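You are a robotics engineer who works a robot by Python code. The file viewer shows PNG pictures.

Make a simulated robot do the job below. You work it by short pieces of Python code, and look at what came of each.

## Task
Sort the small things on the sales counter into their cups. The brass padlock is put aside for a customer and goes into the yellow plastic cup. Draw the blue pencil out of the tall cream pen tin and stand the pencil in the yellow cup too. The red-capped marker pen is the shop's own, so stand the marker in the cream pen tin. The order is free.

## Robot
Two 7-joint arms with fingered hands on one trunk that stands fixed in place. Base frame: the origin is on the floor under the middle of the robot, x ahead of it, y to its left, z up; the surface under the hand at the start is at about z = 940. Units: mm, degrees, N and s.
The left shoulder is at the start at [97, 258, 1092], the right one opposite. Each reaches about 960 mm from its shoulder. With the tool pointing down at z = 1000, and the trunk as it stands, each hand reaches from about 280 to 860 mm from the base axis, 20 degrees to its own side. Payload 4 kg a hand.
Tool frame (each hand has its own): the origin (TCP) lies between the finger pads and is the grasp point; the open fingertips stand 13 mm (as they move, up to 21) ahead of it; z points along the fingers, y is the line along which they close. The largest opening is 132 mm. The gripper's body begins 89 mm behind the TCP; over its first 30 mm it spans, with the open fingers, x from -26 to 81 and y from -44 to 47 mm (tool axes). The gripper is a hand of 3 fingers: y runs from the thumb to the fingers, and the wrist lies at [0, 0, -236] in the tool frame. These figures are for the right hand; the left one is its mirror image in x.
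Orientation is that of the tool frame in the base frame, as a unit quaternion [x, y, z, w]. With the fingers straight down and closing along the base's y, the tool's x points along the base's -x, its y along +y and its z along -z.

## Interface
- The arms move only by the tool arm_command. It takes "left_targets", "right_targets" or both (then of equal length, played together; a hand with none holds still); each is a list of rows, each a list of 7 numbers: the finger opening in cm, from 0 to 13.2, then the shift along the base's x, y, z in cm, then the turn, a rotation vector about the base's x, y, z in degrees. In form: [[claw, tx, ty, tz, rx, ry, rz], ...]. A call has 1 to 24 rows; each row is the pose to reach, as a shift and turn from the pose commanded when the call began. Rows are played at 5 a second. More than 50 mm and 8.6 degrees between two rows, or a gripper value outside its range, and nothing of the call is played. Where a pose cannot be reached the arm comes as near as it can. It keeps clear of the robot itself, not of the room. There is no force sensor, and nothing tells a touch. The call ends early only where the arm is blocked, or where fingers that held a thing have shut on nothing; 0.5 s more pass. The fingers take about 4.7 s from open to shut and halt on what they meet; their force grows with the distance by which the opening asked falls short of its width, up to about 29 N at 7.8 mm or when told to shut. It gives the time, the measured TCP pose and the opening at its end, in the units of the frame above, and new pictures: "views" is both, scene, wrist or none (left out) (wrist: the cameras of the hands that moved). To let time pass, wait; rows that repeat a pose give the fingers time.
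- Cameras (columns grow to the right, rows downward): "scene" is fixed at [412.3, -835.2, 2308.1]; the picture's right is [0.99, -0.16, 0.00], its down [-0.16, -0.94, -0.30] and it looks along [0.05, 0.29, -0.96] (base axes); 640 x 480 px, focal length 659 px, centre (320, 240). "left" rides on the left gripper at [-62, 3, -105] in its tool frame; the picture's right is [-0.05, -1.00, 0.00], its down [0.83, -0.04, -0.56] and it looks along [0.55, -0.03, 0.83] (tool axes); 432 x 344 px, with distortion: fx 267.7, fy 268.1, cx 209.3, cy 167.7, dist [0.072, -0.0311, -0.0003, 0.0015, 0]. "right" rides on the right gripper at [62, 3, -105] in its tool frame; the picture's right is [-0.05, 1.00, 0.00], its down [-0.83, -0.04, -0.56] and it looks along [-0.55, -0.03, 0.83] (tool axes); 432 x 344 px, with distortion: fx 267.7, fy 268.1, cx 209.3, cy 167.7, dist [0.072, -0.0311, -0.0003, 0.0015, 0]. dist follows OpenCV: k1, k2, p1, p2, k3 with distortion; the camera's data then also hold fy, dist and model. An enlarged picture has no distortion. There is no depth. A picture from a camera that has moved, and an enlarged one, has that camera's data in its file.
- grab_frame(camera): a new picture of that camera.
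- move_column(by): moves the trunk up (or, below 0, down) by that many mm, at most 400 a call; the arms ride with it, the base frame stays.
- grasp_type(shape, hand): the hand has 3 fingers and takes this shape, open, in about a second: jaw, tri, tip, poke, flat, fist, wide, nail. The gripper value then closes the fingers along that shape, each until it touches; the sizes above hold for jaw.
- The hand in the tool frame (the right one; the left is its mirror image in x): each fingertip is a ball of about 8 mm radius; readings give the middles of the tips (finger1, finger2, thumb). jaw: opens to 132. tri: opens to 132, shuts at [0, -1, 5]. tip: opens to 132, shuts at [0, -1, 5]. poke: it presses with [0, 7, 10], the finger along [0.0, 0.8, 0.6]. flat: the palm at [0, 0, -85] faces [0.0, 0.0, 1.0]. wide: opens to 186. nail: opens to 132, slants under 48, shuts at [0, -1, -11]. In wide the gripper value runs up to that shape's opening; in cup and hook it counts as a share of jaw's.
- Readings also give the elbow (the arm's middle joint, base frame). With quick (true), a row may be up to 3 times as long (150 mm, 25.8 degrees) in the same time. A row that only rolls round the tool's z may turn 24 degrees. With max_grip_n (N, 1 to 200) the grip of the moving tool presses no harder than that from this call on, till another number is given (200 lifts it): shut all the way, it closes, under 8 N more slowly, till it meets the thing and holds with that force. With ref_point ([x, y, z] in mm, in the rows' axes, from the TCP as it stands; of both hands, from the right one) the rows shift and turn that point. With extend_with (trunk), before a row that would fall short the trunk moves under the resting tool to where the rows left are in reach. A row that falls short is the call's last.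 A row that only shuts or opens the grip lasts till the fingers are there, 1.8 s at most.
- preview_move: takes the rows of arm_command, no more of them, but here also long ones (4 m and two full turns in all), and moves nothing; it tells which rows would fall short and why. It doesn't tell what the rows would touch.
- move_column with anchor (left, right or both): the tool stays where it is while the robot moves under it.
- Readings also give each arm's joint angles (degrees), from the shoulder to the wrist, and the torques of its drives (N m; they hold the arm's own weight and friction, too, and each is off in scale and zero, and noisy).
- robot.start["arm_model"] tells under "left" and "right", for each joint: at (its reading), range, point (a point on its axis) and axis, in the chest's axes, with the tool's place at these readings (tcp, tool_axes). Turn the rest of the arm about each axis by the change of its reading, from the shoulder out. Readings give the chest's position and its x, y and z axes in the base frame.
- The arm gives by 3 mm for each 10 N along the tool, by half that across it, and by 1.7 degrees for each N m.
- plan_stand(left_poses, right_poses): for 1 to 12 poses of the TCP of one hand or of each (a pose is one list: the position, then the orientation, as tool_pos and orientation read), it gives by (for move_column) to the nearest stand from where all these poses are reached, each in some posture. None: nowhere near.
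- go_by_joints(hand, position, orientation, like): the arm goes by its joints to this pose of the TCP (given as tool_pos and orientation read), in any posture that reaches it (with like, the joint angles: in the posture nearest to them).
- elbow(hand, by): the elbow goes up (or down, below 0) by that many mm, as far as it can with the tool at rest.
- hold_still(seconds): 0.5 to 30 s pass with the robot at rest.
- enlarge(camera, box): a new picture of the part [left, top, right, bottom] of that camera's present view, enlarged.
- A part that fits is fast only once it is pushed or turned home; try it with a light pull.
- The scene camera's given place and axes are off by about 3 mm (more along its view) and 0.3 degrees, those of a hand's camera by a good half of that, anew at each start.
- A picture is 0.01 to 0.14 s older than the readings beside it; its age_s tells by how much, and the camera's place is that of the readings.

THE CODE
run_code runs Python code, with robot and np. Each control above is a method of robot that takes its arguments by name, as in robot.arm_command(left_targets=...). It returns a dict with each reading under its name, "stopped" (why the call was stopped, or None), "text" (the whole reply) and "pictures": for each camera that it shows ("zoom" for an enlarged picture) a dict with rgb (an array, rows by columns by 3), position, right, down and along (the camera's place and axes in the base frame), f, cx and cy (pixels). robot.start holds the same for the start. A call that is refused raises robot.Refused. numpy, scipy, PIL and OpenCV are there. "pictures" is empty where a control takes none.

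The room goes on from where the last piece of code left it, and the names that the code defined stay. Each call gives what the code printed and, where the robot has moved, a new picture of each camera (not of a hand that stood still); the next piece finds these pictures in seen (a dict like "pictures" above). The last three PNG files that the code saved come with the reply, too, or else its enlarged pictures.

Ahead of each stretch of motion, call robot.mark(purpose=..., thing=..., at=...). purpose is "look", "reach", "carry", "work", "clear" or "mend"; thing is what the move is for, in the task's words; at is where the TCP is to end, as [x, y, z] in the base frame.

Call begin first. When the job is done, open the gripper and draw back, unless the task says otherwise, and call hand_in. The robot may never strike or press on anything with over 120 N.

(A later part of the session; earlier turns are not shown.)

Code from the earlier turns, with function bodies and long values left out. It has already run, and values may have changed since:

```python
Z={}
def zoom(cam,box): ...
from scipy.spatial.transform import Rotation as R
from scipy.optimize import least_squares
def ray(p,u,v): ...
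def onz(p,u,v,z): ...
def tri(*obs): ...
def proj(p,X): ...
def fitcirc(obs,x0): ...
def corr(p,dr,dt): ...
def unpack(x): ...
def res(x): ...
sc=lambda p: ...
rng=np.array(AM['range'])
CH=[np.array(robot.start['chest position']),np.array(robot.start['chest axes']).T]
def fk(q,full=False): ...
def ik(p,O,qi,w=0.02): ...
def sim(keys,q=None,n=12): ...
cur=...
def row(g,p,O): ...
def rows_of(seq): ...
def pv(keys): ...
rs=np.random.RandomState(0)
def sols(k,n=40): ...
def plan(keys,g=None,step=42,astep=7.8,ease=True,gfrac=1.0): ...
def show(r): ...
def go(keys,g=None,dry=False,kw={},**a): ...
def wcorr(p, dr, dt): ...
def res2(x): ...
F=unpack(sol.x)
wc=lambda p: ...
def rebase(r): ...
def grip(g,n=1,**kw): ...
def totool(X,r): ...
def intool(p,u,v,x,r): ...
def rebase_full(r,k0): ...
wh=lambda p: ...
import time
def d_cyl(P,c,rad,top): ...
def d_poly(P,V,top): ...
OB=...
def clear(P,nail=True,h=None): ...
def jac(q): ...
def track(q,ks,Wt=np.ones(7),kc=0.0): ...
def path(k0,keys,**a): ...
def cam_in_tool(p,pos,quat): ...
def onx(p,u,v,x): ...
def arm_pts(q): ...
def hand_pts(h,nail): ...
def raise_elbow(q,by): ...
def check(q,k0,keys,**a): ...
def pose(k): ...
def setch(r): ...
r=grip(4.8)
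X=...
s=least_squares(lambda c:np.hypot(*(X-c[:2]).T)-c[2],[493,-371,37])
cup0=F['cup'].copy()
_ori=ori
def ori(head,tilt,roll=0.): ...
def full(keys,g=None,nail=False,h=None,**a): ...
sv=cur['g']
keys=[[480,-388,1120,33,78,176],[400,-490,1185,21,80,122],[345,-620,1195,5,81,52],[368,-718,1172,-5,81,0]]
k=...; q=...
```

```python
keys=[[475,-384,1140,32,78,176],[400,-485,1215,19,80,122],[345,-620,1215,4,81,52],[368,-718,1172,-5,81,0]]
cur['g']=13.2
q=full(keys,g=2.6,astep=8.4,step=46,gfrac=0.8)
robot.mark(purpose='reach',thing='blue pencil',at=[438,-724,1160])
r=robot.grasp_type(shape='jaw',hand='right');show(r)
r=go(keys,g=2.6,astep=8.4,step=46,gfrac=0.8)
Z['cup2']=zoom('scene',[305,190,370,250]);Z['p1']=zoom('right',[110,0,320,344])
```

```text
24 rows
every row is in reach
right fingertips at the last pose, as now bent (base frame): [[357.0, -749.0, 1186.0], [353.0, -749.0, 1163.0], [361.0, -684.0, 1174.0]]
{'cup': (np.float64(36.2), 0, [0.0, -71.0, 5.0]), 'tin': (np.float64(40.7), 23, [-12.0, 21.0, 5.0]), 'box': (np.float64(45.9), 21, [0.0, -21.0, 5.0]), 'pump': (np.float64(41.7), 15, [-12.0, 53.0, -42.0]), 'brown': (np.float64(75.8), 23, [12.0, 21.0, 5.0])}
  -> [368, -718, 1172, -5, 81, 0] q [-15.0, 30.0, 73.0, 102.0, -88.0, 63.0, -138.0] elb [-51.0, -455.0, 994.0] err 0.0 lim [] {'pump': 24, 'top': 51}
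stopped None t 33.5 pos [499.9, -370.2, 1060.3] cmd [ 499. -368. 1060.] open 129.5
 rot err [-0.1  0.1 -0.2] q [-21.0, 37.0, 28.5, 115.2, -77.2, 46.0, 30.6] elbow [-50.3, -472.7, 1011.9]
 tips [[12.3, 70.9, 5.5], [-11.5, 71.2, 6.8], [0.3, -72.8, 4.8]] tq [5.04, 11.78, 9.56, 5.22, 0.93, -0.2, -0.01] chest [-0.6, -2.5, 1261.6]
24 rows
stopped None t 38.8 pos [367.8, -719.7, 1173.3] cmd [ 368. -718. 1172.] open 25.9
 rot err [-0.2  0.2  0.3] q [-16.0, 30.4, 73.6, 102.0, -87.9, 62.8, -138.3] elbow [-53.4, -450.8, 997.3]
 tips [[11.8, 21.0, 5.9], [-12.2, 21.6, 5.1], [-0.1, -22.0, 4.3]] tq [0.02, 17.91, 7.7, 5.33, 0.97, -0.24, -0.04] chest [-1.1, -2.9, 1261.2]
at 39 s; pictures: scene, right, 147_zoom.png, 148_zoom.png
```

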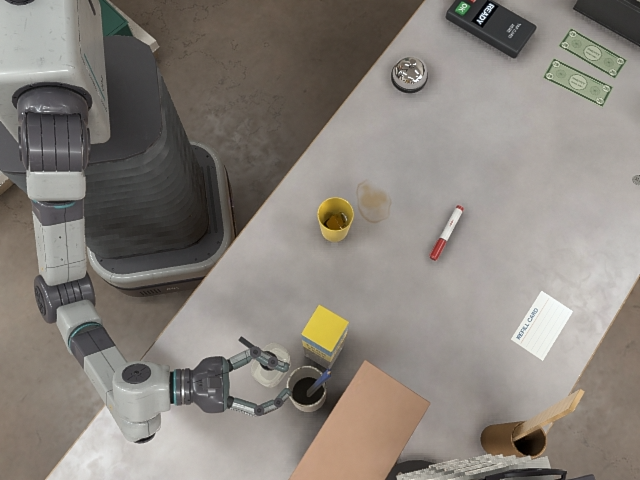

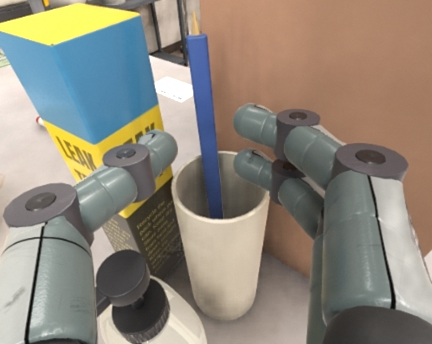

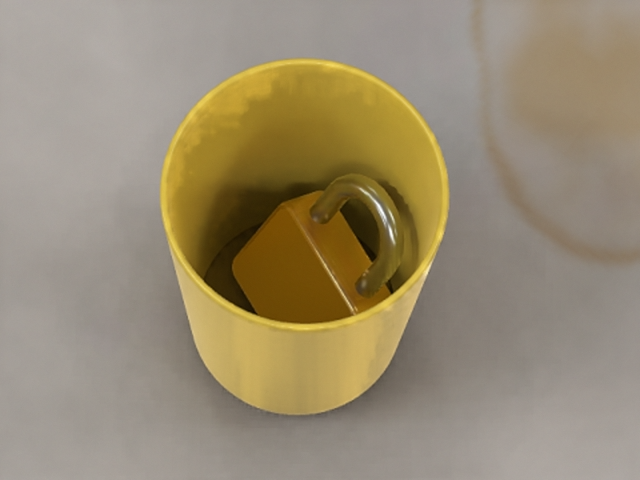

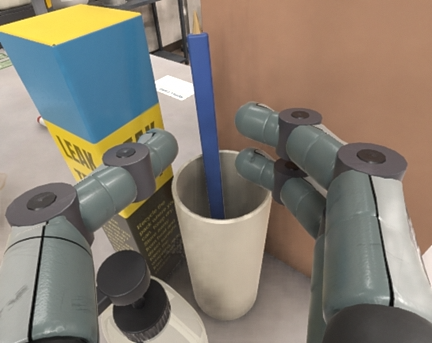

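```python
W5=seen['right']
Z['p2']=zoom('right',[120,0,260,110]);Z['p3']=zoom('right',[150,130,290,240]);Z['p4']=zoom('scene',[170,290,370,440])
for c_ in (lambda p:p,wc):
    print('top face near edge',tri((c_(W5),197.5,36),(sc(Z['d']),457.5,145)))
    print('C',tri((c_(W5),140,13),(sc(Z['b']),393,213)),'D',tri((c_(W5),53,46),(sc(Z['b']),291,151)))
    o,d=ray(c_(W5),199,3);n=np.cross(d,[0,0,1]);a,b=ray(sc(Z['b']),511,241);print('brown corner',a+b*((o-a)@n)/(b@n))
    print('brown base',[onz(c_(W5),*q,938.6) for q in [(264,252),(309,281)]])
```

```text
top face near edge (array([ 446.2, -720.9, 1197.5]), array([0.3, 0.3]))
C (array([ 458.1, -689. , 1208.5]), array([0.5, 0.5])) D (array([ 414.2, -651.9, 1207.3]), array([0.2, 0.2]))
brown corner [ 501.1 -725.5 1331. ]
brown base [array([ 446.6, -784.3,  938.6]), array([ 406.1, -825.6,  938.6])]
top face near edge (array([ 446.1, -721.7, 1199.5]), array([0.3, 0.3]))
C (array([ 458.1, -689.8, 1210.5]), array([0.1, 0.1])) D (array([ 414.3, -652.6, 1209.2]), array([0.6, 0.6]))
brown corner [ 500.1 -726.8 1342.4]
brown base [array([ 447. , -786.3,  938.6]), array([ 406.3, -827.9,  938.6])]
at 39 s; pictures: 150_zoom.png, 151_zoom.png, 152_zoom.png
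```

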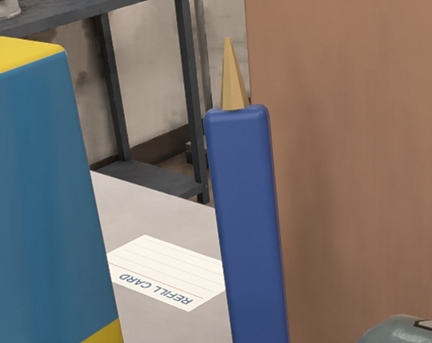

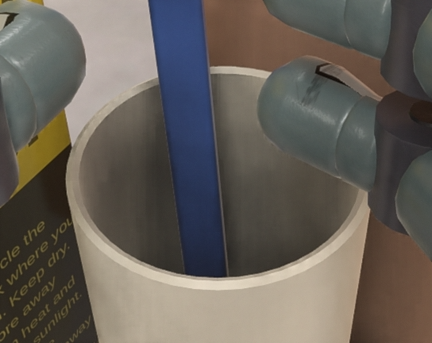

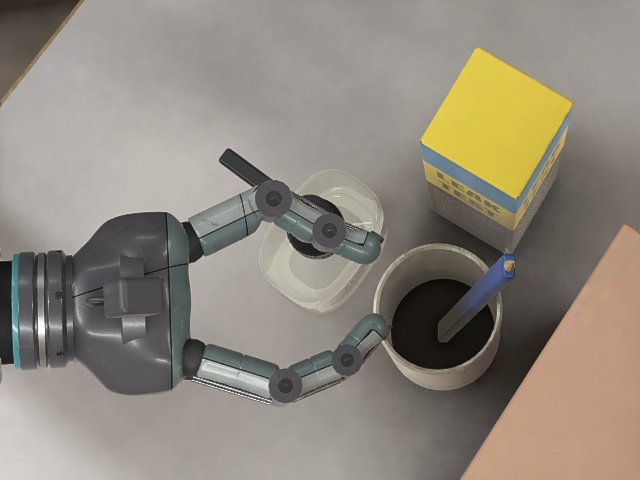

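```python
ct=cam_in_tool(sc(Z['p4']),r['right_tool_pos'],r['right_orientation'])
print('thumb',onx(ct,366,246,0),onx(ct,328,232,10),onx(ct,273,200,11),'f1',onx(ct,374,328,12),onx(ct,347,360,22),onx(ct,285,386,23))
top=np.array([449.2,-721.8,1198.]);foot=onz(sc(Z['d']),307,310,942);ax_=(top-foot)/np.linalg.norm(top-foot);print(foot,ax_*100,np.linalg.norm(top-foot))
G=foot+ax_*(1158-foot[2])/ax_[2];print('G',G,proj(wh(Z['p3']),foot+ax_*150-[3,0,0]),proj(wh(Z['p2']),G-[3,0,0]))
zz=np.array([np.cos(np.radians(-7)),np.sin(np.radians(-7)),0]);zz-=ax_*(zz@ax_);zz/=np.linalg.norm(zz)
Og=np.stack([ax_,np.cross(zz,ax_),zz],1)
kg=least_squares(lambda a:R.from_matrix(ori(*a)@Og.T).as_rotvec(),[-7,81,0]).x;Tg=G-zz*5.5;print(Tg,kg)
OB['brown']=lambda P:d_poly(P,[(503,-722),(588,-803),(420,-980),(335,-899)],1345)
_hp2=hand_pts
def _hp(h,nail):
    S=[]
    if nail and h<26: ch=[(h+8,-10,9),(h+28,-19,10),(h*.5+50,-51,11),(33,-88,12)]
    else: ch=[(h+8,6,9),(h*.85+20,-12,10),(h*.5+40,-41,11),(30,-88,12)]
    for x,s in((12,1),(-12,1),(0,-1)):
        for a,b in zip(ch[:-1],ch[1:]):
            for t in np.linspace(0,1,4):
                y,z,rr=np.array(a)*(1-t)+np.array(b)*t;S.append((x,s*y,z,rr))
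    for z in(-95,-115,-135):
        for y in(-37,0,37):
            for x in(-18,18):S.append((x,y,z,11))
    for x in(45,66):
        for y in(-12,18):S.append((x,y,-104,18))
    for z in(-170,-200):S.append((0,0,z,42))
    S.append((0,0,-236,80))
    return np.array(S)
setch(r);q=full([[*Tg,*kg]],step=15)
```

```text
thumb [  0.  -23.8   7.1] [ 10.  -31.1 -13.7] [ 11.  -49.4 -41.8] f1 [12.  20.   7.1] [22. 36. -9.] [ 23.   46.7 -41.3]
[ 409.3 -729.7  942. ] [15.4  3.1 98.8] 259.2183561222158
G [ 443. -723. 1158.] [[196.  165.6]] [[262.3 315.2]]
[ 437.6 -722.3 1158.8] [-7.4 81.4 -2.9]
6 rows
every row is in reach
right fingertips at the last pose, as now bent (base frame): [[443.0, -743.0, 1172.0], [439.0, -744.0, 1148.0], [445.0, -701.0, 1158.0]]
{'tin': (np.float64(28.1), 5, [-12.0, 21.0, 6.0]), 'box': (np.float64(8.8), 5, [0.0, -21.0, 6.0]), 'pump': (np.float64(19.3), 5, [-42.0, 0.0, -110.0]), 'brown': (np.float64(19.9), 5, [12.0, 21.0, 6.0])}
  -> [438.0, -722.0, 1159.0, -7.0, 81.0, -3.0] q [-11.0, 34.0, 63.0, 98.0, -94.0, 54.0, -139.0] elb [-21.0, -471.0, 997.0] err 0.0 lim [] {'top': 46}
at 39 s; pictures: scene
```

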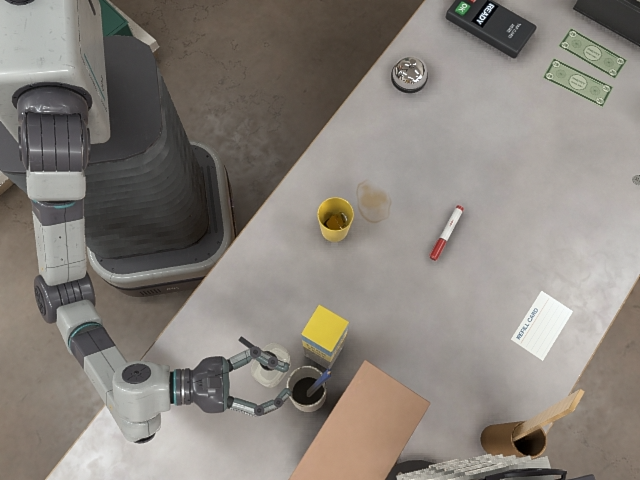

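```python
r=go([[*(Tg+[0,1.7,-0.5]),*kg]],step=15)
Z['p5']=zoom('scene',[280,340,370,410]);Z['p6']=zoom('right',[120,40,300,230])
```

```text
6 rows
stopped None t 40.5 pos [437.4, -719.3, 1159.9] cmd [ 437.6 -720.6 1158.3] open 25.9
 rot err [0.2 0.3 0.1] q [-10.7, 32.9, 64.0, 99.4, -94.9, 54.8, -137.9] elbow [-18.8, -465.1, 992.5]
 tips [[11.8, 21.0, 5.9], [-12.2, 21.6, 5.1], [-0.1, -22.0, 4.3]] tq [2.38, 18.83, 8.14, 5.74, 0.94, -0.35, -0.05] chest [-1.2, -2.7, 1262.5]
at 40 s; pictures: scene, right, 156_zoom.png, 157_zoom.png
```

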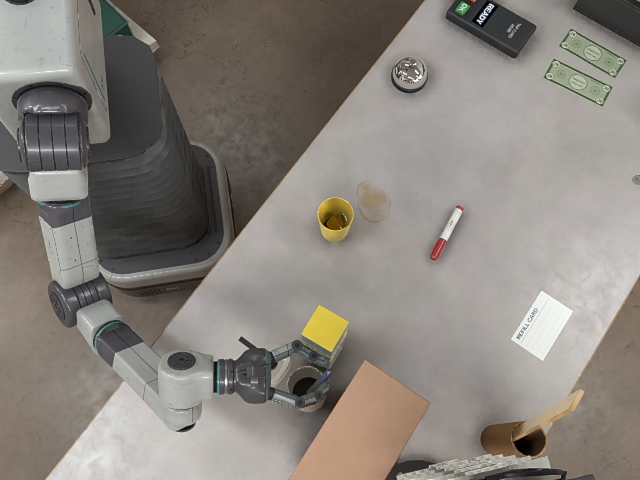

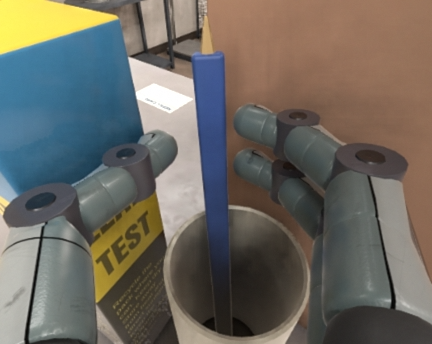

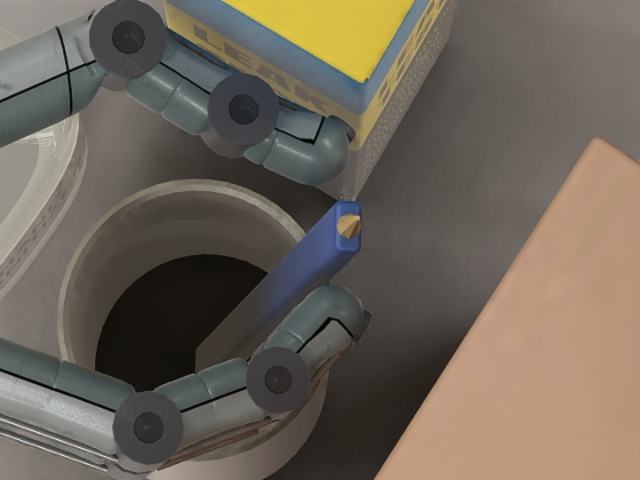

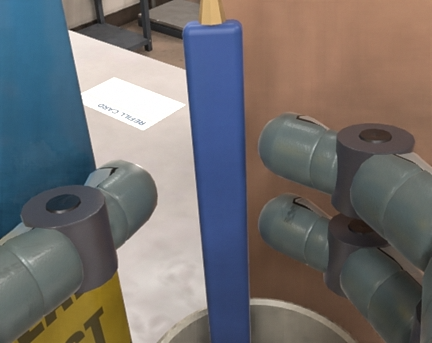

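```python
r=robot.arm_command(right_targets=[[2.6,-0.02,-0.24,0,0,0,0],[0,-0.02,-0.24,0,0,0,0]],max_grip_n=6);cur['g']=0;cur['p']+=[-.2,-2.4,0];cur['k'][:3]=cur['p'];show(r)
Z['p7']=zoom('scene',[280,340,370,410]);Z['p8']=zoom('right',[120,40,300,230])
```

```text
stopped None t 41.9 pos [437.1, -722.7, 1158.2] cmd [ 437.4 -723.  1158.3] open 9.8
 rot err [0.2 0.3 0.3] q [-10.5, 33.3, 63.9, 98.7, -94.8, 54.9, -138.2] elbow [-19.7, -469.5, 995.9]
 tips [[11.9, 13.7, 5.4], [-12.2, 14.6, 5.1], [0.3, -11.9, 4.0]] tq [3.35, 18.44, 7.5, 5.51, 0.93, -0.34, -0.02] chest [-1.3, -2.5, 1262.5]
at 42 s; pictures: scene, right, 160_zoom.png, 161_zoom.png
```

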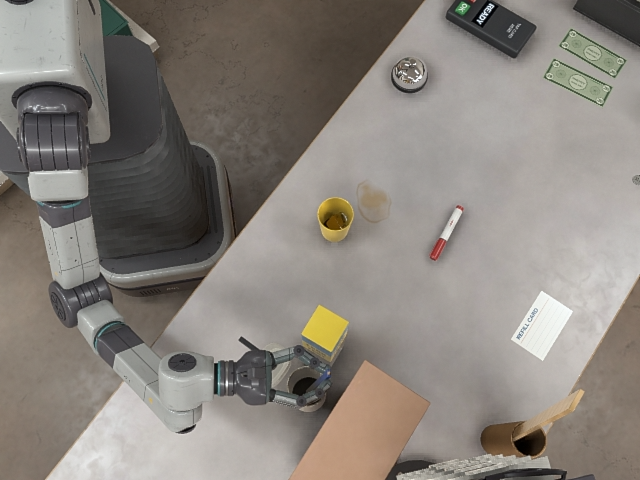

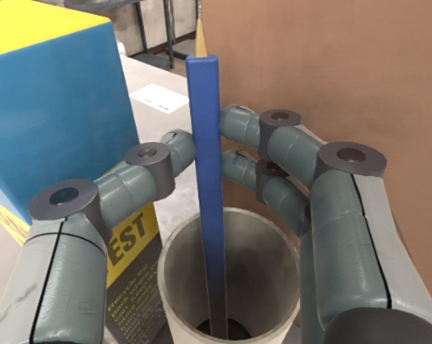

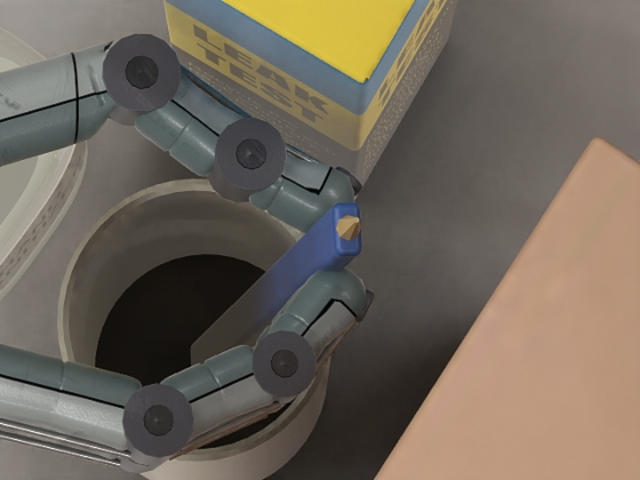

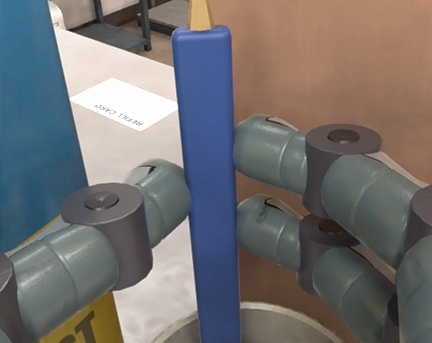

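```python
pc=sc(Z['cup2'])
X=np.array([onz(pc,*q,1035.7) for q in [(161,196),(449,193),(305,58),(303,331)]])[:,:2]
s=least_squares(lambda c:np.hypot(*(X-c[:2]).T)-c[2],[520,-391,37]);print('cup',s.x);CUP=s.x[:2]
def lockpts(x,L):
    h=np.radians(x[2]);t=np.radians(x[3]);d=np.array([np.cos(h),np.sin(h),0]);w=np.array([-d[1],d[0],0]);up=np.array([0,0,1.])
    a=up*np.cos(t)+d*np.sin(t);n=up*np.sin(t)-d*np.cos(t)
    return np.array([x[0],x[1],941.])+np.array(L)@np.stack([a,w,n])
Lm=[(34.3,11,7.3),(34.3,-11,7.3),(34,16,14.3),(3,19,14.3),(34,18,0.5),(54,0,7.3)];Im=[(319,214),(366,288),(288,207),(234,262),(320,191),(385,205)]
s=least_squares(lambda x:(proj(pc,lockpts(x,Lm))-Im).ravel(),[510,-395,22,35]);LK=s.x;print(LK,s.fun)
d=np.array([np.cos(np.radians(LK[2])),np.sin(np.radians(LK[2]))]);w=np.array([-d[1],d[0]])
for Lp in [(0,0,14.6),(0,19.4,14.6),(0,-19.4,14.6),(0,0,0),(34.3,0,14.6),(57,0,7.3)]:
    X=lockpts(LK,[Lp])[0];print(Lp,round((X[:2]-CUP)@d,1),round((X[:2]-CUP)@w,1),X[2].round(1))
print('floor edge',[np.linalg.norm(onz(pc,*q,941)[:2]-CUP) for q in [(206,272),(225,245),(250,228)]],[np.linalg.norm(onz(sc(Z['g']),*q,941)[:2]-cup0[:2]) for q in [(285,243),(195,296),(375,290)]])
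```

```text
cup [ 520.6 -391.5   36.9]
[ 521.  -392.3   23.3   34.4] [ 1.7  2.2 -0.3 -6.3  4.2  1.  -4.   1.4  3.  -0.7 -4.7  2.4]
(0, 0, 14.6) -12.1 -1.0 949.3
(0, 19.4, 14.6) -12.1 18.4 949.3
(0, -19.4, 14.6) -12.1 -20.4 949.3
(0, 0, 0) -0.0 -1.0 941.0
(34.3, 0, 14.6) 7.3 -1.0 977.5
(57, 0, 7.3) 26.2 -1.0 992.1
floor edge [np.float64(27.02733274878746), np.float64(27.061048455268413), np.float64(26.85882915362504)] [np.float64(26.762752678230516), np.float64(26.71247596866522), np.float64(28.372682643594427)]
at 42 s; pictures: none, as the robot has not moved
```

```python
PF=np.array([-218.7,0.8,5.5])
def k_foot(fp,h,t,ro=0): return [*(np.array(fp,float)-ori(h,t,ro)@PF),h,t,ro]
def held(P,pts,rad,skip=()):
    out={}
    for i,(g_,k) in enumerate(P):
        X=k[:3]+pts@ori(*k[3:]).T
        print(i,X[0].round(),{n:int((f(X)-rad).min()) for n,f in OB.items() if (f(X)-rad).min()<45})
pen=np.array([[x,0.8,5.5] for x in np.linspace(-219,55,15)])
fxy=CUP-16*d
keys=[[432,-726,1240,-7.4,81.6,-2.5],[429,-726,1345,-7,83,-2],k_foot([372,-655,1165],1,86),k_foot([415,-530,1140],13,91),k_foot([*fxy,1058],23.3,96.5)]
setch(r);P=go(keys,dry=True,step=32,astep=5);clear(P,False,5);q=check(np.array(r['right_joint angles']),cur['k'],keys);held(P,pen,7)
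q=check(q,keys[-1],[k_foot([*(CUP-18.5*d),942],23.3,96.8)])
```

```text
20 rows
every row is in reach
right fingertips at the last pose, as now bent (base frame): [[487.0, -420.0, 1288.0], [490.0, -419.0, 1264.0], [478.0, -396.0, 1276.0]]
{'tin': (np.float64(42.4), 0, [-12.0, 13.0, 6.0]), 'box': (np.float64(16.3), 0, [0.0, -42.0, -41.0]), 'pump': (np.float64(30.2), 0, [-42.0, 0.0, -110.0]), 'brown': (np.float64(24.6), 0, [12.0, 13.0, 6.0])}
  -> [478.0, -409.0, 1275.0, 23.0, 96.0, 0.0] q [-4.0, 29.0, 44.0, 125.0, -86.0, 51.0, -128.0] elb [16.0, -443.0, 973.0] err 0.0 lim [] {'pump': 63, 'top': 54}
0 [ 408. -732.  956.] {'tin': -40, 'box': 29, 'pump': 36, 'brown': 30, 'top': 10}
1 [ 406. -733.  987.] {'tin': -39, 'box': 34, 'pump': 35, 'brown': 30, 'top': 40}
2 [ 405. -733. 1017.] {'tin': -39, 'box': 38, 'pump': 34, 'brown': 31}
3 [ 404. -733. 1048.] {'tin': -39, 'box': 43, 'pump': 34, 'brown': 32}
4 [ 405. -732. 1078.] {'tin': -37, 'pump': 34, 'brown': 33}
5 [ 406. -732. 1109.] {'tin': -8, 'brown': 36}
6 [ 404. -727. 1137.] {'tin': 19}
7 [ 390. -705. 1152.] {'tin': 34}
8 [ 377. -680. 1161.] {'box': 37, 'pump': 42}
9 [ 373. -651. 1165.] {'box': 32, 'pump': 44}
10 [ 380. -621. 1162.] {'box': 37}
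11 [ 390. -591. 1156.] {}
12 [ 402. -561. 1149.] {}
13 [ 414. -531. 1140.] {}
14 [ 428. -503. 1130.] {}
15 [ 444. -476. 1117.] {}
16 [ 461. -451. 1102.] {}
17 [ 478. -429. 1085.] {}
18 [ 497. -408. 1067.] {'cup': 24}
19 [ 506. -398. 1058.] {'cup': 14}
  -> [475.0, -410.0, 1159.0, 23.0, 97.0, 0.0] q [-10.0, 13.0, 40.0, 121.0, -80.0, 52.0, -153.0] elb [-25.0, -355.0, 938.0] err 0.0 lim [] {'pump': 34, 'top': 33}
at 42 s; pictures: scene
```

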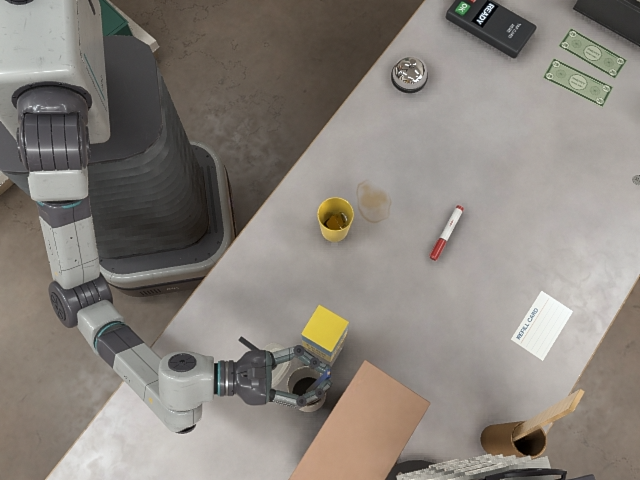

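```python
robot.mark(purpose='carry',thing='blue pencil',at=[475,-410,1159])
r=go(keys,step=32,astep=5)
Z['p9']=zoom('scene',[280,130,380,250]);Z['p10']=zoom('right',[120,40,300,230]);Z['p11']=zoom('right',[150,240,290,344])
```

```text
20 rows
stopped None t 46.4 pos [477.9, -409.5, 1275.3] cmd [ 477.9 -409.  1274.7] open 7.6
 rot err [0.  0.  0.2] q [-4.4, 29.1, 44.3, 125.5, -85.7, 51.1, -127.5] elbow [13.2, -441.8, 973.9]
 tips [[11.9, 13.7, 5.4], [-11.8, 12.8, 4.7], [0.5, -11.6, 5.4]] tq [6.64, 12.1, 6.58, 4.52, 0.76, -0.38, -0.04] chest [-1.6, -2.3, 1260.9]
at 46 s; pictures: scene, right, 166_zoom.png, 167_zoom.png, 168_zoom.png
```

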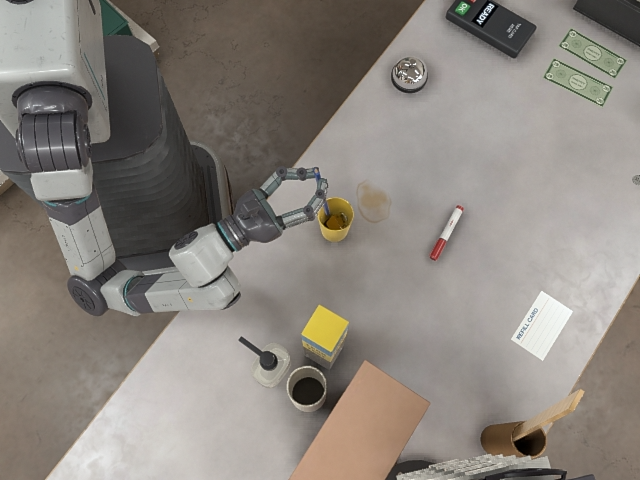

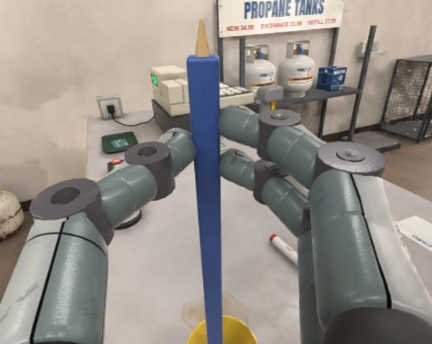

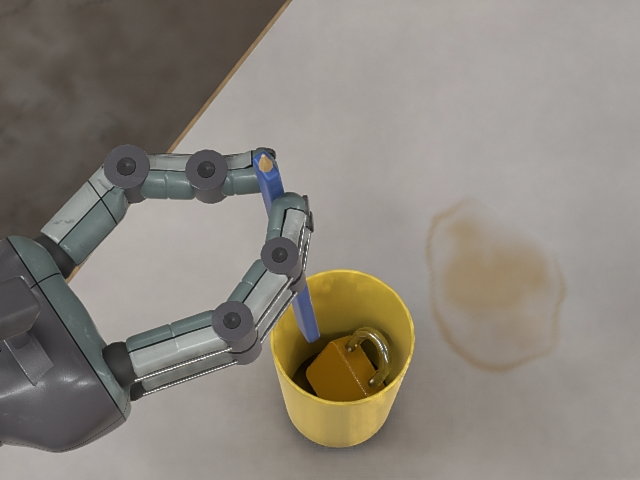

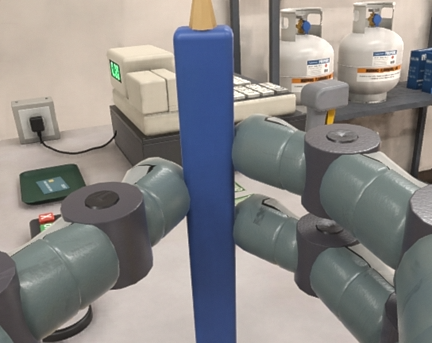

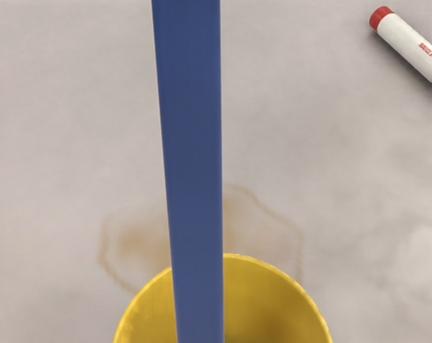

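```python
ft=onz(sc(Z['p9']),312.5,334,1058.6);tp=onz(sc(Z['p9']),264,161,1315)
print(ft,totool(ft,r),tp,totool(tp,r),(ft[:2]-CUP)@d,(ft[:2]-CUP)@w)
Z['p12']=zoom('scene',[312,195,352,230])
def ontz(p,u,v,z):
    o,dd=ray(cam_in_tool(p,r['right_tool_pos'],r['right_orientation']),u,v);return o+dd*(z-o[2])/dd[2]
print(ontz(wh(Z['p11']),199.5,340,2.5),ontz(wh(Z['p11']),186,2,2.5),ontz(wh(Z['p10']),203,35,2.5))
print([ (onz(wh(Z['p11']),*q,1035.7)[:2]-CUP)@np.stack([d,w],1) for q in [(114,341),(332,341),(224,254)]])
print(proj(sc(Z['p12']),ft))
```

```text
[ 504.1 -395.6 1058.6] [-218.7   -2.1    4.9] [ 478.4 -408.5 1315. ] [39.4 -0.7  5.3] -16.834609594411408 2.7700977706702483
[-186.    -5.2    2.5] [-54.4  -2.4   2.5] [38.5 -0.6  2.5]
[array([ 9.1, 36.6]), array([  7.2, -36.3]), array([39. , -1.6])]
[[266.8 253.1]]
at 46 s; pictures: 170_zoom.png
```

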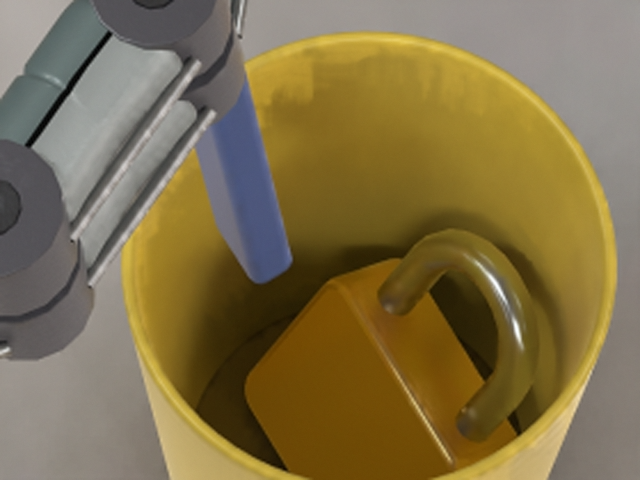

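```python
PF=np.array([-218.7,-4.4,3.9])
keys=[k_foot([*(CUP-18*d-0.5*w),1005],23.3,96.6,-1),k_foot([*(CUP-18.8*d-0.5*w),960],23.3,96.8,-1),k_foot([*(CUP-18.8*d-0.5*w),940.5],23.3,96.8,-1)]
r=go(keys,step=15)
Z['p13']=zoom('scene',[290,160,380,250]);Z['p14']=zoom('right',[120,40,300,230]);Z['p15']=zoom('right',[140,220,290,344])
```

```text
9 rows
stopped None t 48.5 pos [474.1, -410.4, 1159.1] cmd [ 476.5 -411.7 1157.2] open 7.6
 rot err [-0.1  0.  -0. ] q [-10.8, 13.2, 40.1, 121.4, -80.2, 52.0, -153.4] elbow [-25.1, -354.3, 940.1]
 tips [[11.9, 13.7, 5.4], [-11.8, 12.8, 4.7], [0.5, -11.6, 5.4]] tq [4.4, 8.1, 4.15, 5.37, 0.57, 0.01, -0.04] chest [-1.9, -2.0, 1260.9]
at 49 s; pictures: scene, right, 172_zoom.png, 173_zoom.png, 174_zoom.png
```

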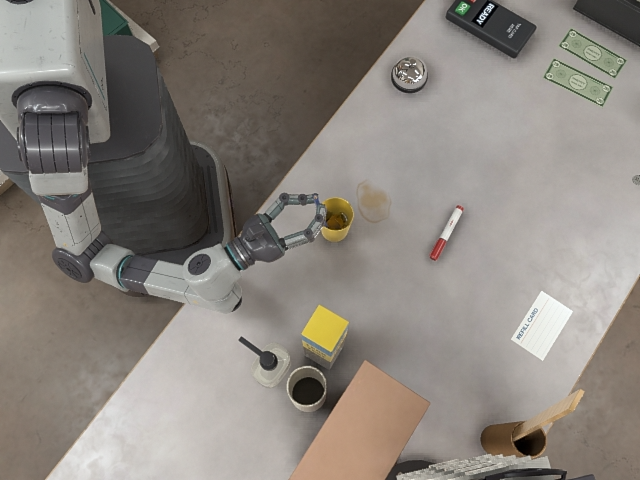

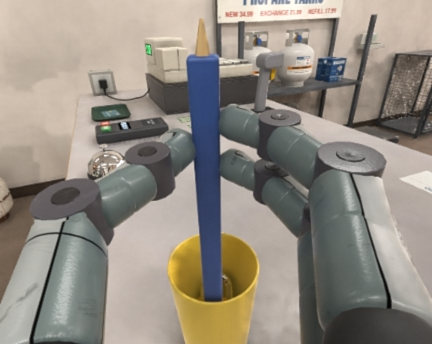

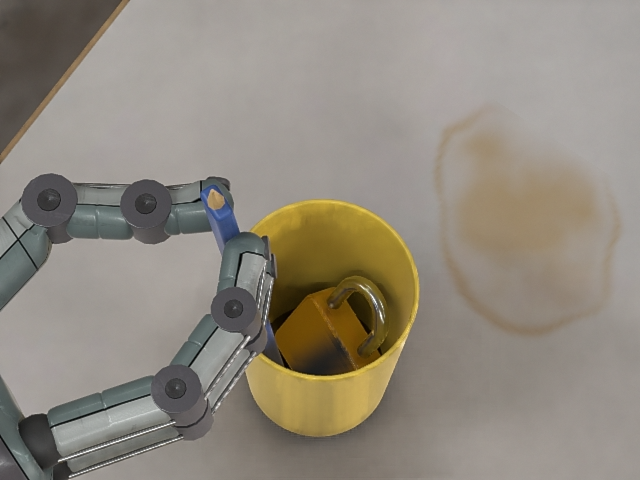

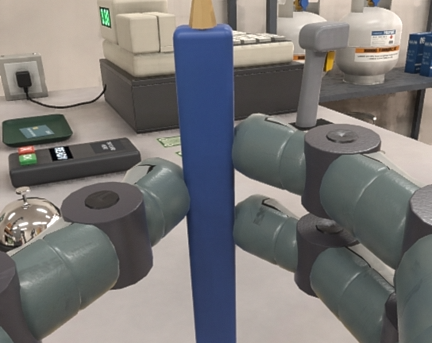

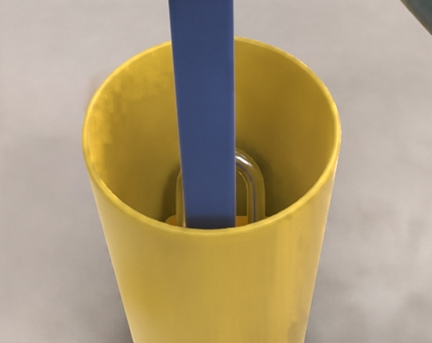

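```python
pf=np.r_[CUP-19*d,941];pa=np.r_[-d*np.sin(np.radians(8.5)),np.cos(np.radians(8.5))]
def d_seg(P,a,b,rad):
    t=np.clip((P-a)@(b-a)/((b-a)@(b-a)),0,1);return np.linalg.norm(P-a-t[:,None]*(b-a),axis=1)-rad
OB['pencil']=lambda P:d_seg(P,pf,pf+pa*275,7)
def trunk(by):
    t=by/150;CH[0]=np.array([63.5,-2,1101.5])*(1-t)+np.array([-1.2,-2.5,1262])*t;CH[1]=R.from_euler('y',15.5*(1-t)+4.7*t,degrees=True).as_matrix()
def armclear(q):
    S=arm_pts(q);return {n:int((f(S[:,:3])-S[:,3]).min()) for n,f in OB.items()}
for by in (0,50):
  trunk(by)
  for kk in ([729,-480,938,232,0],[791,-401,938,52,4]):
    o=[]
    for i in range(30):
        q,e=ik(np.array(kk[:3],float),ori(*kk[3:]),rs.uniform(rng[:,0],rng[:,1]),0.005)
        if e<1 and q[5]>0:
            c=armclear(q);o.append((min(c.values()),fk(q,True)[2][3].round().tolist(),q.round().tolist(),{k:v for k,v in c.items() if v<60}))
    o.sort(key=lambda a:a[1][2]);print(by,kk)
    for a in o:print('  ',a)
setch(r)
```

```text
0 [729, -480, 938, 232, 0]
   (44, [437.0, -236.0, 1115.0], [108.0, -9.0, 82.0, 64.0, 91.0, 99.0, -17.0], {'cup': 48, 'pencil': 44})
   (32, [356.0, -475.0, 1144.0], [118.0, 45.0, -104.0, 39.0, -80.0, 94.0, 32.0], {'box': 32, 'pencil': 41})
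   (44, [430.0, -238.0, 1168.0], [119.0, -9.0, 100.0, 63.0, 75.0, 90.0, -15.0], {'pencil': 44})
   (31, [355.0, -467.0, 1175.0], [127.0, 42.0, -130.0, 40.0, -61.0, 87.0, 30.0], {'box': 40, 'pencil': 31})
   (32, [419.0, -256.0, 1207.0], [127.0, -5.0, 114.0, 62.0, 60.0, 83.0, -12.0], {'pencil': 32})
   (3, [358.0, -436.0, 1223.0], [-42.0, 147.0, 14.0, 45.0, -30.0, 78.0, 24.0], {'pencil': 3})
   (3, [358.0, -436.0, 1223.0], [-42.0, 147.0, 14.0, 45.0, -30.0, 78.0, 24.0], {'pencil': 3})
   (3, [358.0, -436.0, 1223.0], [-42.0, 147.0, 14.0, 45.0, -30.0, 78.0, 24.0], {'pencil': 3})
   (3, [358.0, -436.0, 1223.0], [-42.0, 147.0, 14.0, 45.0, -30.0, 78.0, 24.0], {'pencil': 3})
   (-6, [393.0, -317.0, 1254.0], [138.0, 7.0, 140.0, 57.0, 31.0, 74.0, -1.0], {'pencil': -6})
   (-13, [387.0, -333.0, 1257.0], [139.0, 10.0, 146.0, 56.0, 24.0, 73.0, 3.0], {'pencil': -13})
0 [791, -401, 938, 52, 4]
   (-13, [418.0, -375.0, 1076.0], [97.0, 21.0, -8.0, 28.0, -164.0, 108.0, -156.0], {'cup': -7, 'pencil': -13})
   (-13, [415.0, -384.0, 1092.0], [100.0, 24.0, -27.0, 24.0, -146.0, 104.0, -153.0], {'cup': 5, 'pencil': -13})
   (-12, [413.0, -387.0, 1103.0], [103.0, 26.0, -41.0, 22.0, -132.0, 102.0, -152.0], {'cup': 10, 'pencil': -12})
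   (-11, [409.0, -390.0, 1141.0], [117.0, 27.0, -116.0, 20.0, -63.0, 91.0, -151.0], {'cup': 39, 'pencil': -11})
   (-12, [406.0, -387.0, 1162.0], [123.0, 25.0, -147.0, 24.0, -35.0, 86.0, -153.0], {'pencil': -12})
   (17, [413.0, -318.0, 1209.0], [130.0, 7.0, 147.0, 39.0, 31.0, 79.0, -169.0], {'pencil': 17})
50 [729, -480, 938, 232, 0]
   (-48, [386.0, -366.0, 1054.0], [79.0, 16.0, 22.0, 46.0, 164.0, 114.0, 8.0], {'cup': -20, 'top': 38, 'pencil': -48})
   (-48, [386.0, -366.0, 1054.0], [79.0, 16.0, 22.0, 46.0, 164.0, 114.0, 8.0], {'cup': -20, 'top': 38, 'pencil': -48})
   (-2, [410.0, -287.0, 1082.0], [87.0, 0.0, 57.0, 54.0, 122.0, 107.0, -7.0], {'cup': 6, 'top': 49, 'pencil': -2})
   (26, [357.0, -453.0, 1153.0], [102.0, 40.0, -82.0, 31.0, -96.0, 94.0, 29.0], {'box': 47, 'pencil': 26})
   (24, [356.0, -452.0, 1174.0], [109.0, 40.0, -105.0, 31.0, -78.0, 89.0, 29.0], {'box': 47, 'pencil': 24})
   (24, [356.0, -452.0, 1175.0], [109.0, 40.0, -107.0, 31.0, -77.0, 89.0, 28.0], {'box': 48, 'pencil': 24})
   (19, [356.0, -449.0, 1192.0], [-66.0, 141.0, 57.0, 32.0, -63.0, 85.0, 28.0], {'box': 51, 'pencil': 19})
   (17, [356.0, -447.0, 1197.0], [115.0, 38.0, -129.0, 32.0, -59.0, 84.0, 27.0], {'box': 53, 'pencil': 17})
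   (22, [410.0, -271.0, 1221.0], [116.0, -3.0, 113.0, 55.0, 65.0, 81.0, -9.0], {'pencil': 22})
   (2, [359.0, -433.0, 1227.0], [-57.0, 147.0, 23.0, 36.0, -34.0, 78.0, 23.0], {'pencil': 2})
   (2, [359.0, -433.0, 1227.0], [-57.0, 147.0, 23.0, 36.0, -34.0, 78.0, 23.0], {'pencil': 2})
   (18, [408.0, -277.0, 1229.0], [118.0, -2.0, 117.0, 55.0, 61.0, 79.0, -8.0], {'pencil': 18})
   (4, [399.0, -301.0, 1252.0], [123.0, 3.0, 129.0, 53.0, 47.0, 75.0, -4.0], {'pencil': 4})
50 [791, -401, 938, 52, 4]
at 49 s; pictures: none, as the robot has not moved
```

```python
def simtrunk(q,k,b0,b1):
    k=np.array(k,float);m={}
    for t in np.linspace(0,1,11)[1:]:
        trunk(b0+(b1-b0)*t);kk=k.copy();kk[2]+=(b1-b0)*t;q,e,er=track(q,[kk])[-1]
        for n,v in armclear(q).items():m[n]=min(m.get(n,999),v)
    print('  trunk',b1,q.round().tolist(),e.round().tolist(),round(er,1),{a:b for a,b in m.items() if b<70});return q,kk
setch(r)
keysM=[[443,-426,1160,23,96,0],[445,-475,1240,21,88,6],[560,-497,1235,8,52,48],[729,-480,1135,-20,15,108]]
sv=cur['g'];cur['g']=3.0
q=full(keysM,g=3.0,astep=8.2);cur['g']=sv
q,k=simtrunk(q,keysM[-1],150,0)
seg=[[729,-480,965,-20,0,108],[729,-480,937,-20,0,108]];q=check(q,k,seg);k=seg[-1]
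seg=[[729,-480,965,-20,0,108],[700,-482,1000,-20,12,108]];q=check(q,k,seg);k=seg[-1]
q,k=simtrunk(q,k,0,150)
seg=[[560,-505,1290,-12,48,60],[400,-620,1320,-3,78,15],[403,-729,1260,0,87,0],[403,-729,1136,0,87,0]];q=check(q,k,seg);k=seg[-1]
setch(r)
```

```text
23 rows
every row is in reach
right fingertips at the last pose, as now bent (base frame): [[713.0, -481.0, 1126.0], [728.0, -463.0, 1129.0], [740.0, -487.0, 1134.0]]
{'box': (np.float64(56.5), 6, [-12.0, 48.0, -41.0]), 'pump': (np.float64(74.1), 1, [0.0, 0.0, -200.0]), 'pencil': (np.float64(8.4), 0, [12.0, 23.0, 6.0])}
  -> [729, -480, 1135, -20, 15, 108] q [-59.0, 143.0, 39.0, 40.0, -54.0, 73.0, 30.0] elb [297.0, -447.0, 1365.0] err 0.0 lim [] {'pump': 28, 'top': 37}
  trunk 0 [-35.0, 132.0, 38.0, 61.0, -63.0, 72.0, 39.0] [299.0, -498.0, 1228.0] 0.0 {'box': 35, 'pump': 64, 'pencil': 51}
  -> [729, -480, 937, -20, 0, 108] q [-49.0, 140.0, 40.0, 41.0, -52.0, 85.0, 29.0] elb [355.0, -461.0, 1189.0] err 0.0 lim [] {'box': 35, 'pump': 69, 'pencil': 22}
  -> [700, -482, 1000, -20, 12, 108] q [-31.0, 130.0, 37.0, 64.0, -64.0, 77.0, 39.0] elb [282.0, -508.0, 1235.0] err 0.0 lim [] {'box': 32, 'pump': 63, 'pencil': 22}
  trunk 150 [-54.0, 140.0, 38.0, 46.0, -55.0, 76.0, 32.0] [279.0, -462.0, 1383.0] 0.0 {'box': 42, 'pencil': 64}
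  -> [403, -729, 1136, 0, 87, 0] q [4.0, 25.0, 71.0, 91.0, -93.0, 72.0, -153.0] elb [43.0, -429.0, 964.0] err 0.0 lim [] {'top': 6}
at 49 s; pictures: scene
```

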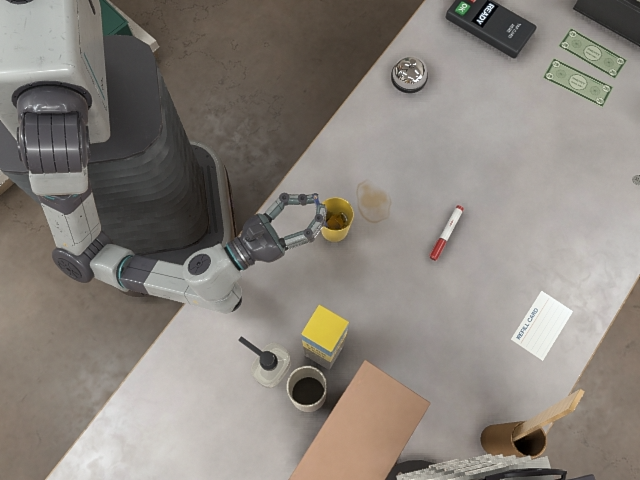

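```python
robot.mark(purpose='clear',thing='blue pencil',at=[443,-426,1160])
r=grip(3.6)
Z['p16']=zoom('scene',[290,160,380,250])
```

```text
stopped None t 49.9 pos [474.4, -410.6, 1158.6] cmd [ 476.5 -411.7 1157.2] open 36.5
 rot err [-0.1  0.1 -0. ] q [-10.8, 13.3, 40.1, 121.3, -80.3, 52.0, -153.3] elbow [-26.3, -355.4, 939.8]
 tips [[12.7, 25.7, 4.1], [-11.3, 26.1, 5.0], [0.1, -27.6, 3.8]] tq [5.16, 8.81, 4.75, 6.07, 0.76, -0.18, -0.04] chest [-1.8, -2.1, 1260.9]
at 50 s; pictures: scene, right, 179_zoom.png
```

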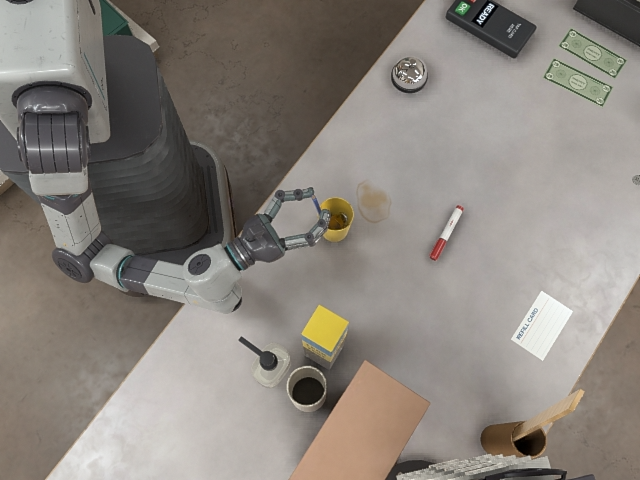

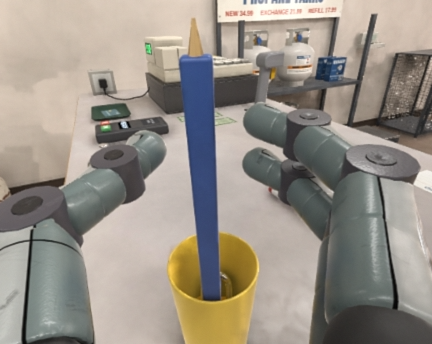

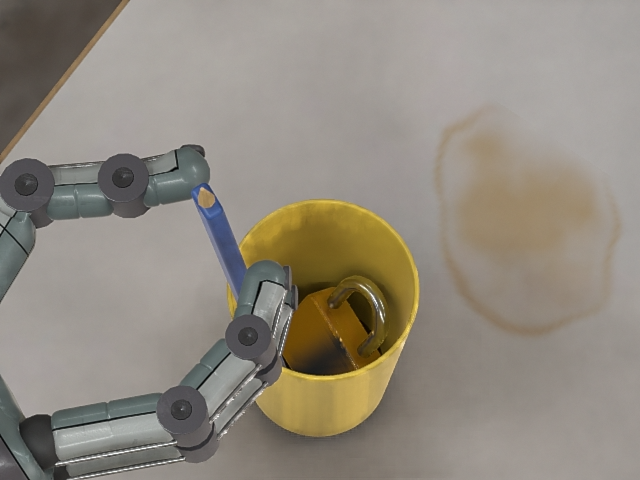

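```python
ptop=onz(sc(Z['p16']),206,197,1198);print(ptop);pa=(ptop-pf)/np.linalg.norm(ptop-pf)
keysM=[[438,-428,1162,23,95,0],[432,-478,1245,21,87,6],[560,-500,1238,8,52,48],[729,-480,1135,-20,15,108]]
setch(r);cur['g']=13.2
P=go(keysM,g=3.0,astep=8.2,dry=True);m=clear(P,True);check(np.array(r['right_joint angles']),cur['k'],keysM)
if m>15:
    robot.mark(purpose='reach',thing='red-capped marker pen',at=[729,-480,937])
    r=robot.grasp_type(shape='nail',hand='right')
    r=go(keysM,g=3.0,astep=8.2)
    Z['m1']=zoom('right',[110,0,330,240])
```

```text
[ 473.5 -409.1 1198. ]
24 rows
every row is in reach
right fingertips at the last pose, as now bent (base frame): [[704.0, -474.0, 1124.0], [718.0, -455.0, 1125.0], [751.0, -496.0, 1138.0]]
{'box': (np.float64(38.6), 7, [-12.0, 64.0, -41.0]), 'pump': (np.float64(77.9), 1, [0.0, 0.0, -200.0]), 'pencil': (np.float64(39.9), 6, [0.0, -59.0, 6.0])}
  -> [729, -480, 1135, -20, 15, 108] q [-59.0, 142.0, 42.0, 40.0, -57.0, 73.0, 31.0] elb [297.0, -449.0, 1362.0] err 0.0 lim [] {'pump': 35, 'top': 38}
24 rows
stopped None t 56.1 pos [729.6, -479.8, 1136.6] cmd [ 729. -480. 1135.] open 33.6
 rot err [0.3 0.4 0.3] q [-57.0, 141.6, 40.1, 42.3, -55.8, 72.8, 31.4] elbow [295.1, -455.7, 1370.5]
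 tips [[11.9, 23.1, -11.4], [-11.2, 22.9, -10.7], [-0.4, -25.7, -13.1]] tq [26.04, 5.41, 8.43, -3.34, 0.69, -0.09, 0.02] chest [2.1, -2.0, 1262.5]
at 56 s; pictures: scene, right, 184_zoom.png
```

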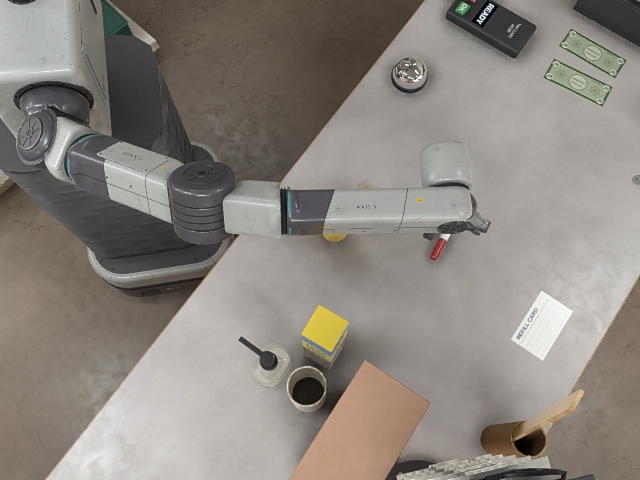

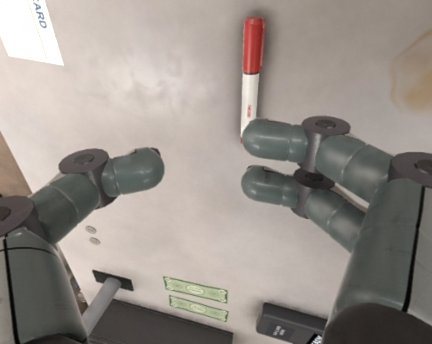

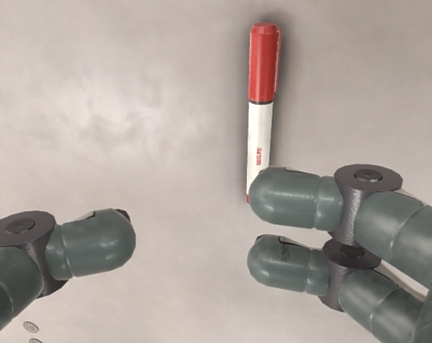

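```python
W6=seen['right'];Z['m2']=zoom('right',[215,5,295,85])
q,k=simtrunk(np.array(r['right_joint angles']),cur['k'],150,0)
for by in (-50,40):
    qq=raise_elbow(q,by);print(fk(qq,True)[2][3],armclear(qq))
setch(r)
print([onz(wh(Z['m1']),*a,947.5) for a in [(266,24),(260.5,100),(257,165)]])
Z['m3']=zoom('left',[350,0,432,100])
```

```text
trunk 0 [-35.0, 132.0, 39.0, 61.0, -64.0, 72.0, 39.0] [299.0, -499.0, 1226.0] 0.0 {'box': 34, 'pump': 62, 'pencil': 56}
[ 303.6 -516.4 1178.2] {'cup': 147, 'tin': 119, 'box': 15, 'pump': 29, 'brown': 136, 'top': 140, 'pencil': 66}
[ 299.9 -473.  1264. ] {'cup': 159, 'tin': 186, 'box': 60, 'pump': 106, 'brown': 162, 'top': 189, 'pencil': 47}
[array([ 717.1, -496.1,  947.5]), array([ 748.5, -458.7,  947.5]), array([ 781.4, -418. ,  947.5])]
at 56 s; pictures: 186_zoom.png, 187_zoom.png
```

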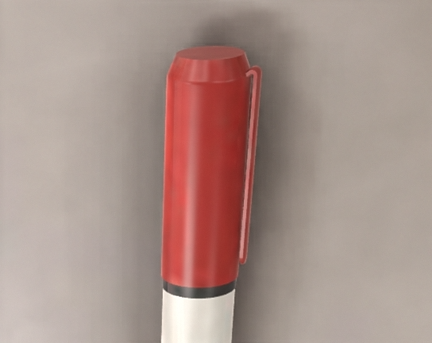

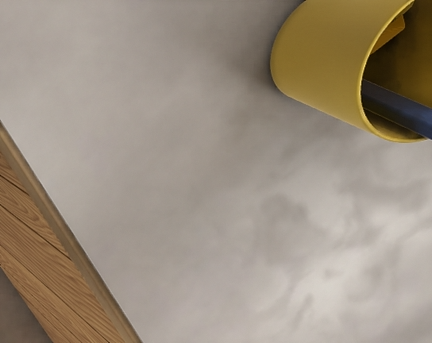

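```python
r=robot.move_column(by=-150);rebase_full(r,[-20,15,108]);show(r);setch(r)
Z['m4']=zoom('right',[130,30,310,290]);Z['m5']=zoom('scene',[200,160,480,370])
print(armclear(np.array(r['right_joint angles'])))
```

```text
[ 727.5 -480.7  989.8  -18.5   15.   109.2]
stopped None t 58.4 pos [727.5, -480.7, 989.8] cmd [ 727.5 -480.7  989.8] open 30.3
 rot err [0. 0. 0.] q [-24.6, 141.3, 13.3, 64.8, -42.7, 63.0, 33.0] elbow [292.5, -462.5, 1278.3]
 tips [[11.9, 22.9, -10.5], [-11.2, 22.9, -10.7], [0.0, -23.2, -11.8]] tq [20.93, 10.3, 8.79, -4.44, 0.78, -0.03, -0.06] chest [62.9, -3.4, 1100.5]
{'cup': 161, 'tin': 199, 'box': 67, 'pump': 122, 'brown': 163, 'top': 193, 'pencil': 47}
at 58 s; pictures: scene, right, left, 189_zoom.png, 190_zoom.png
```

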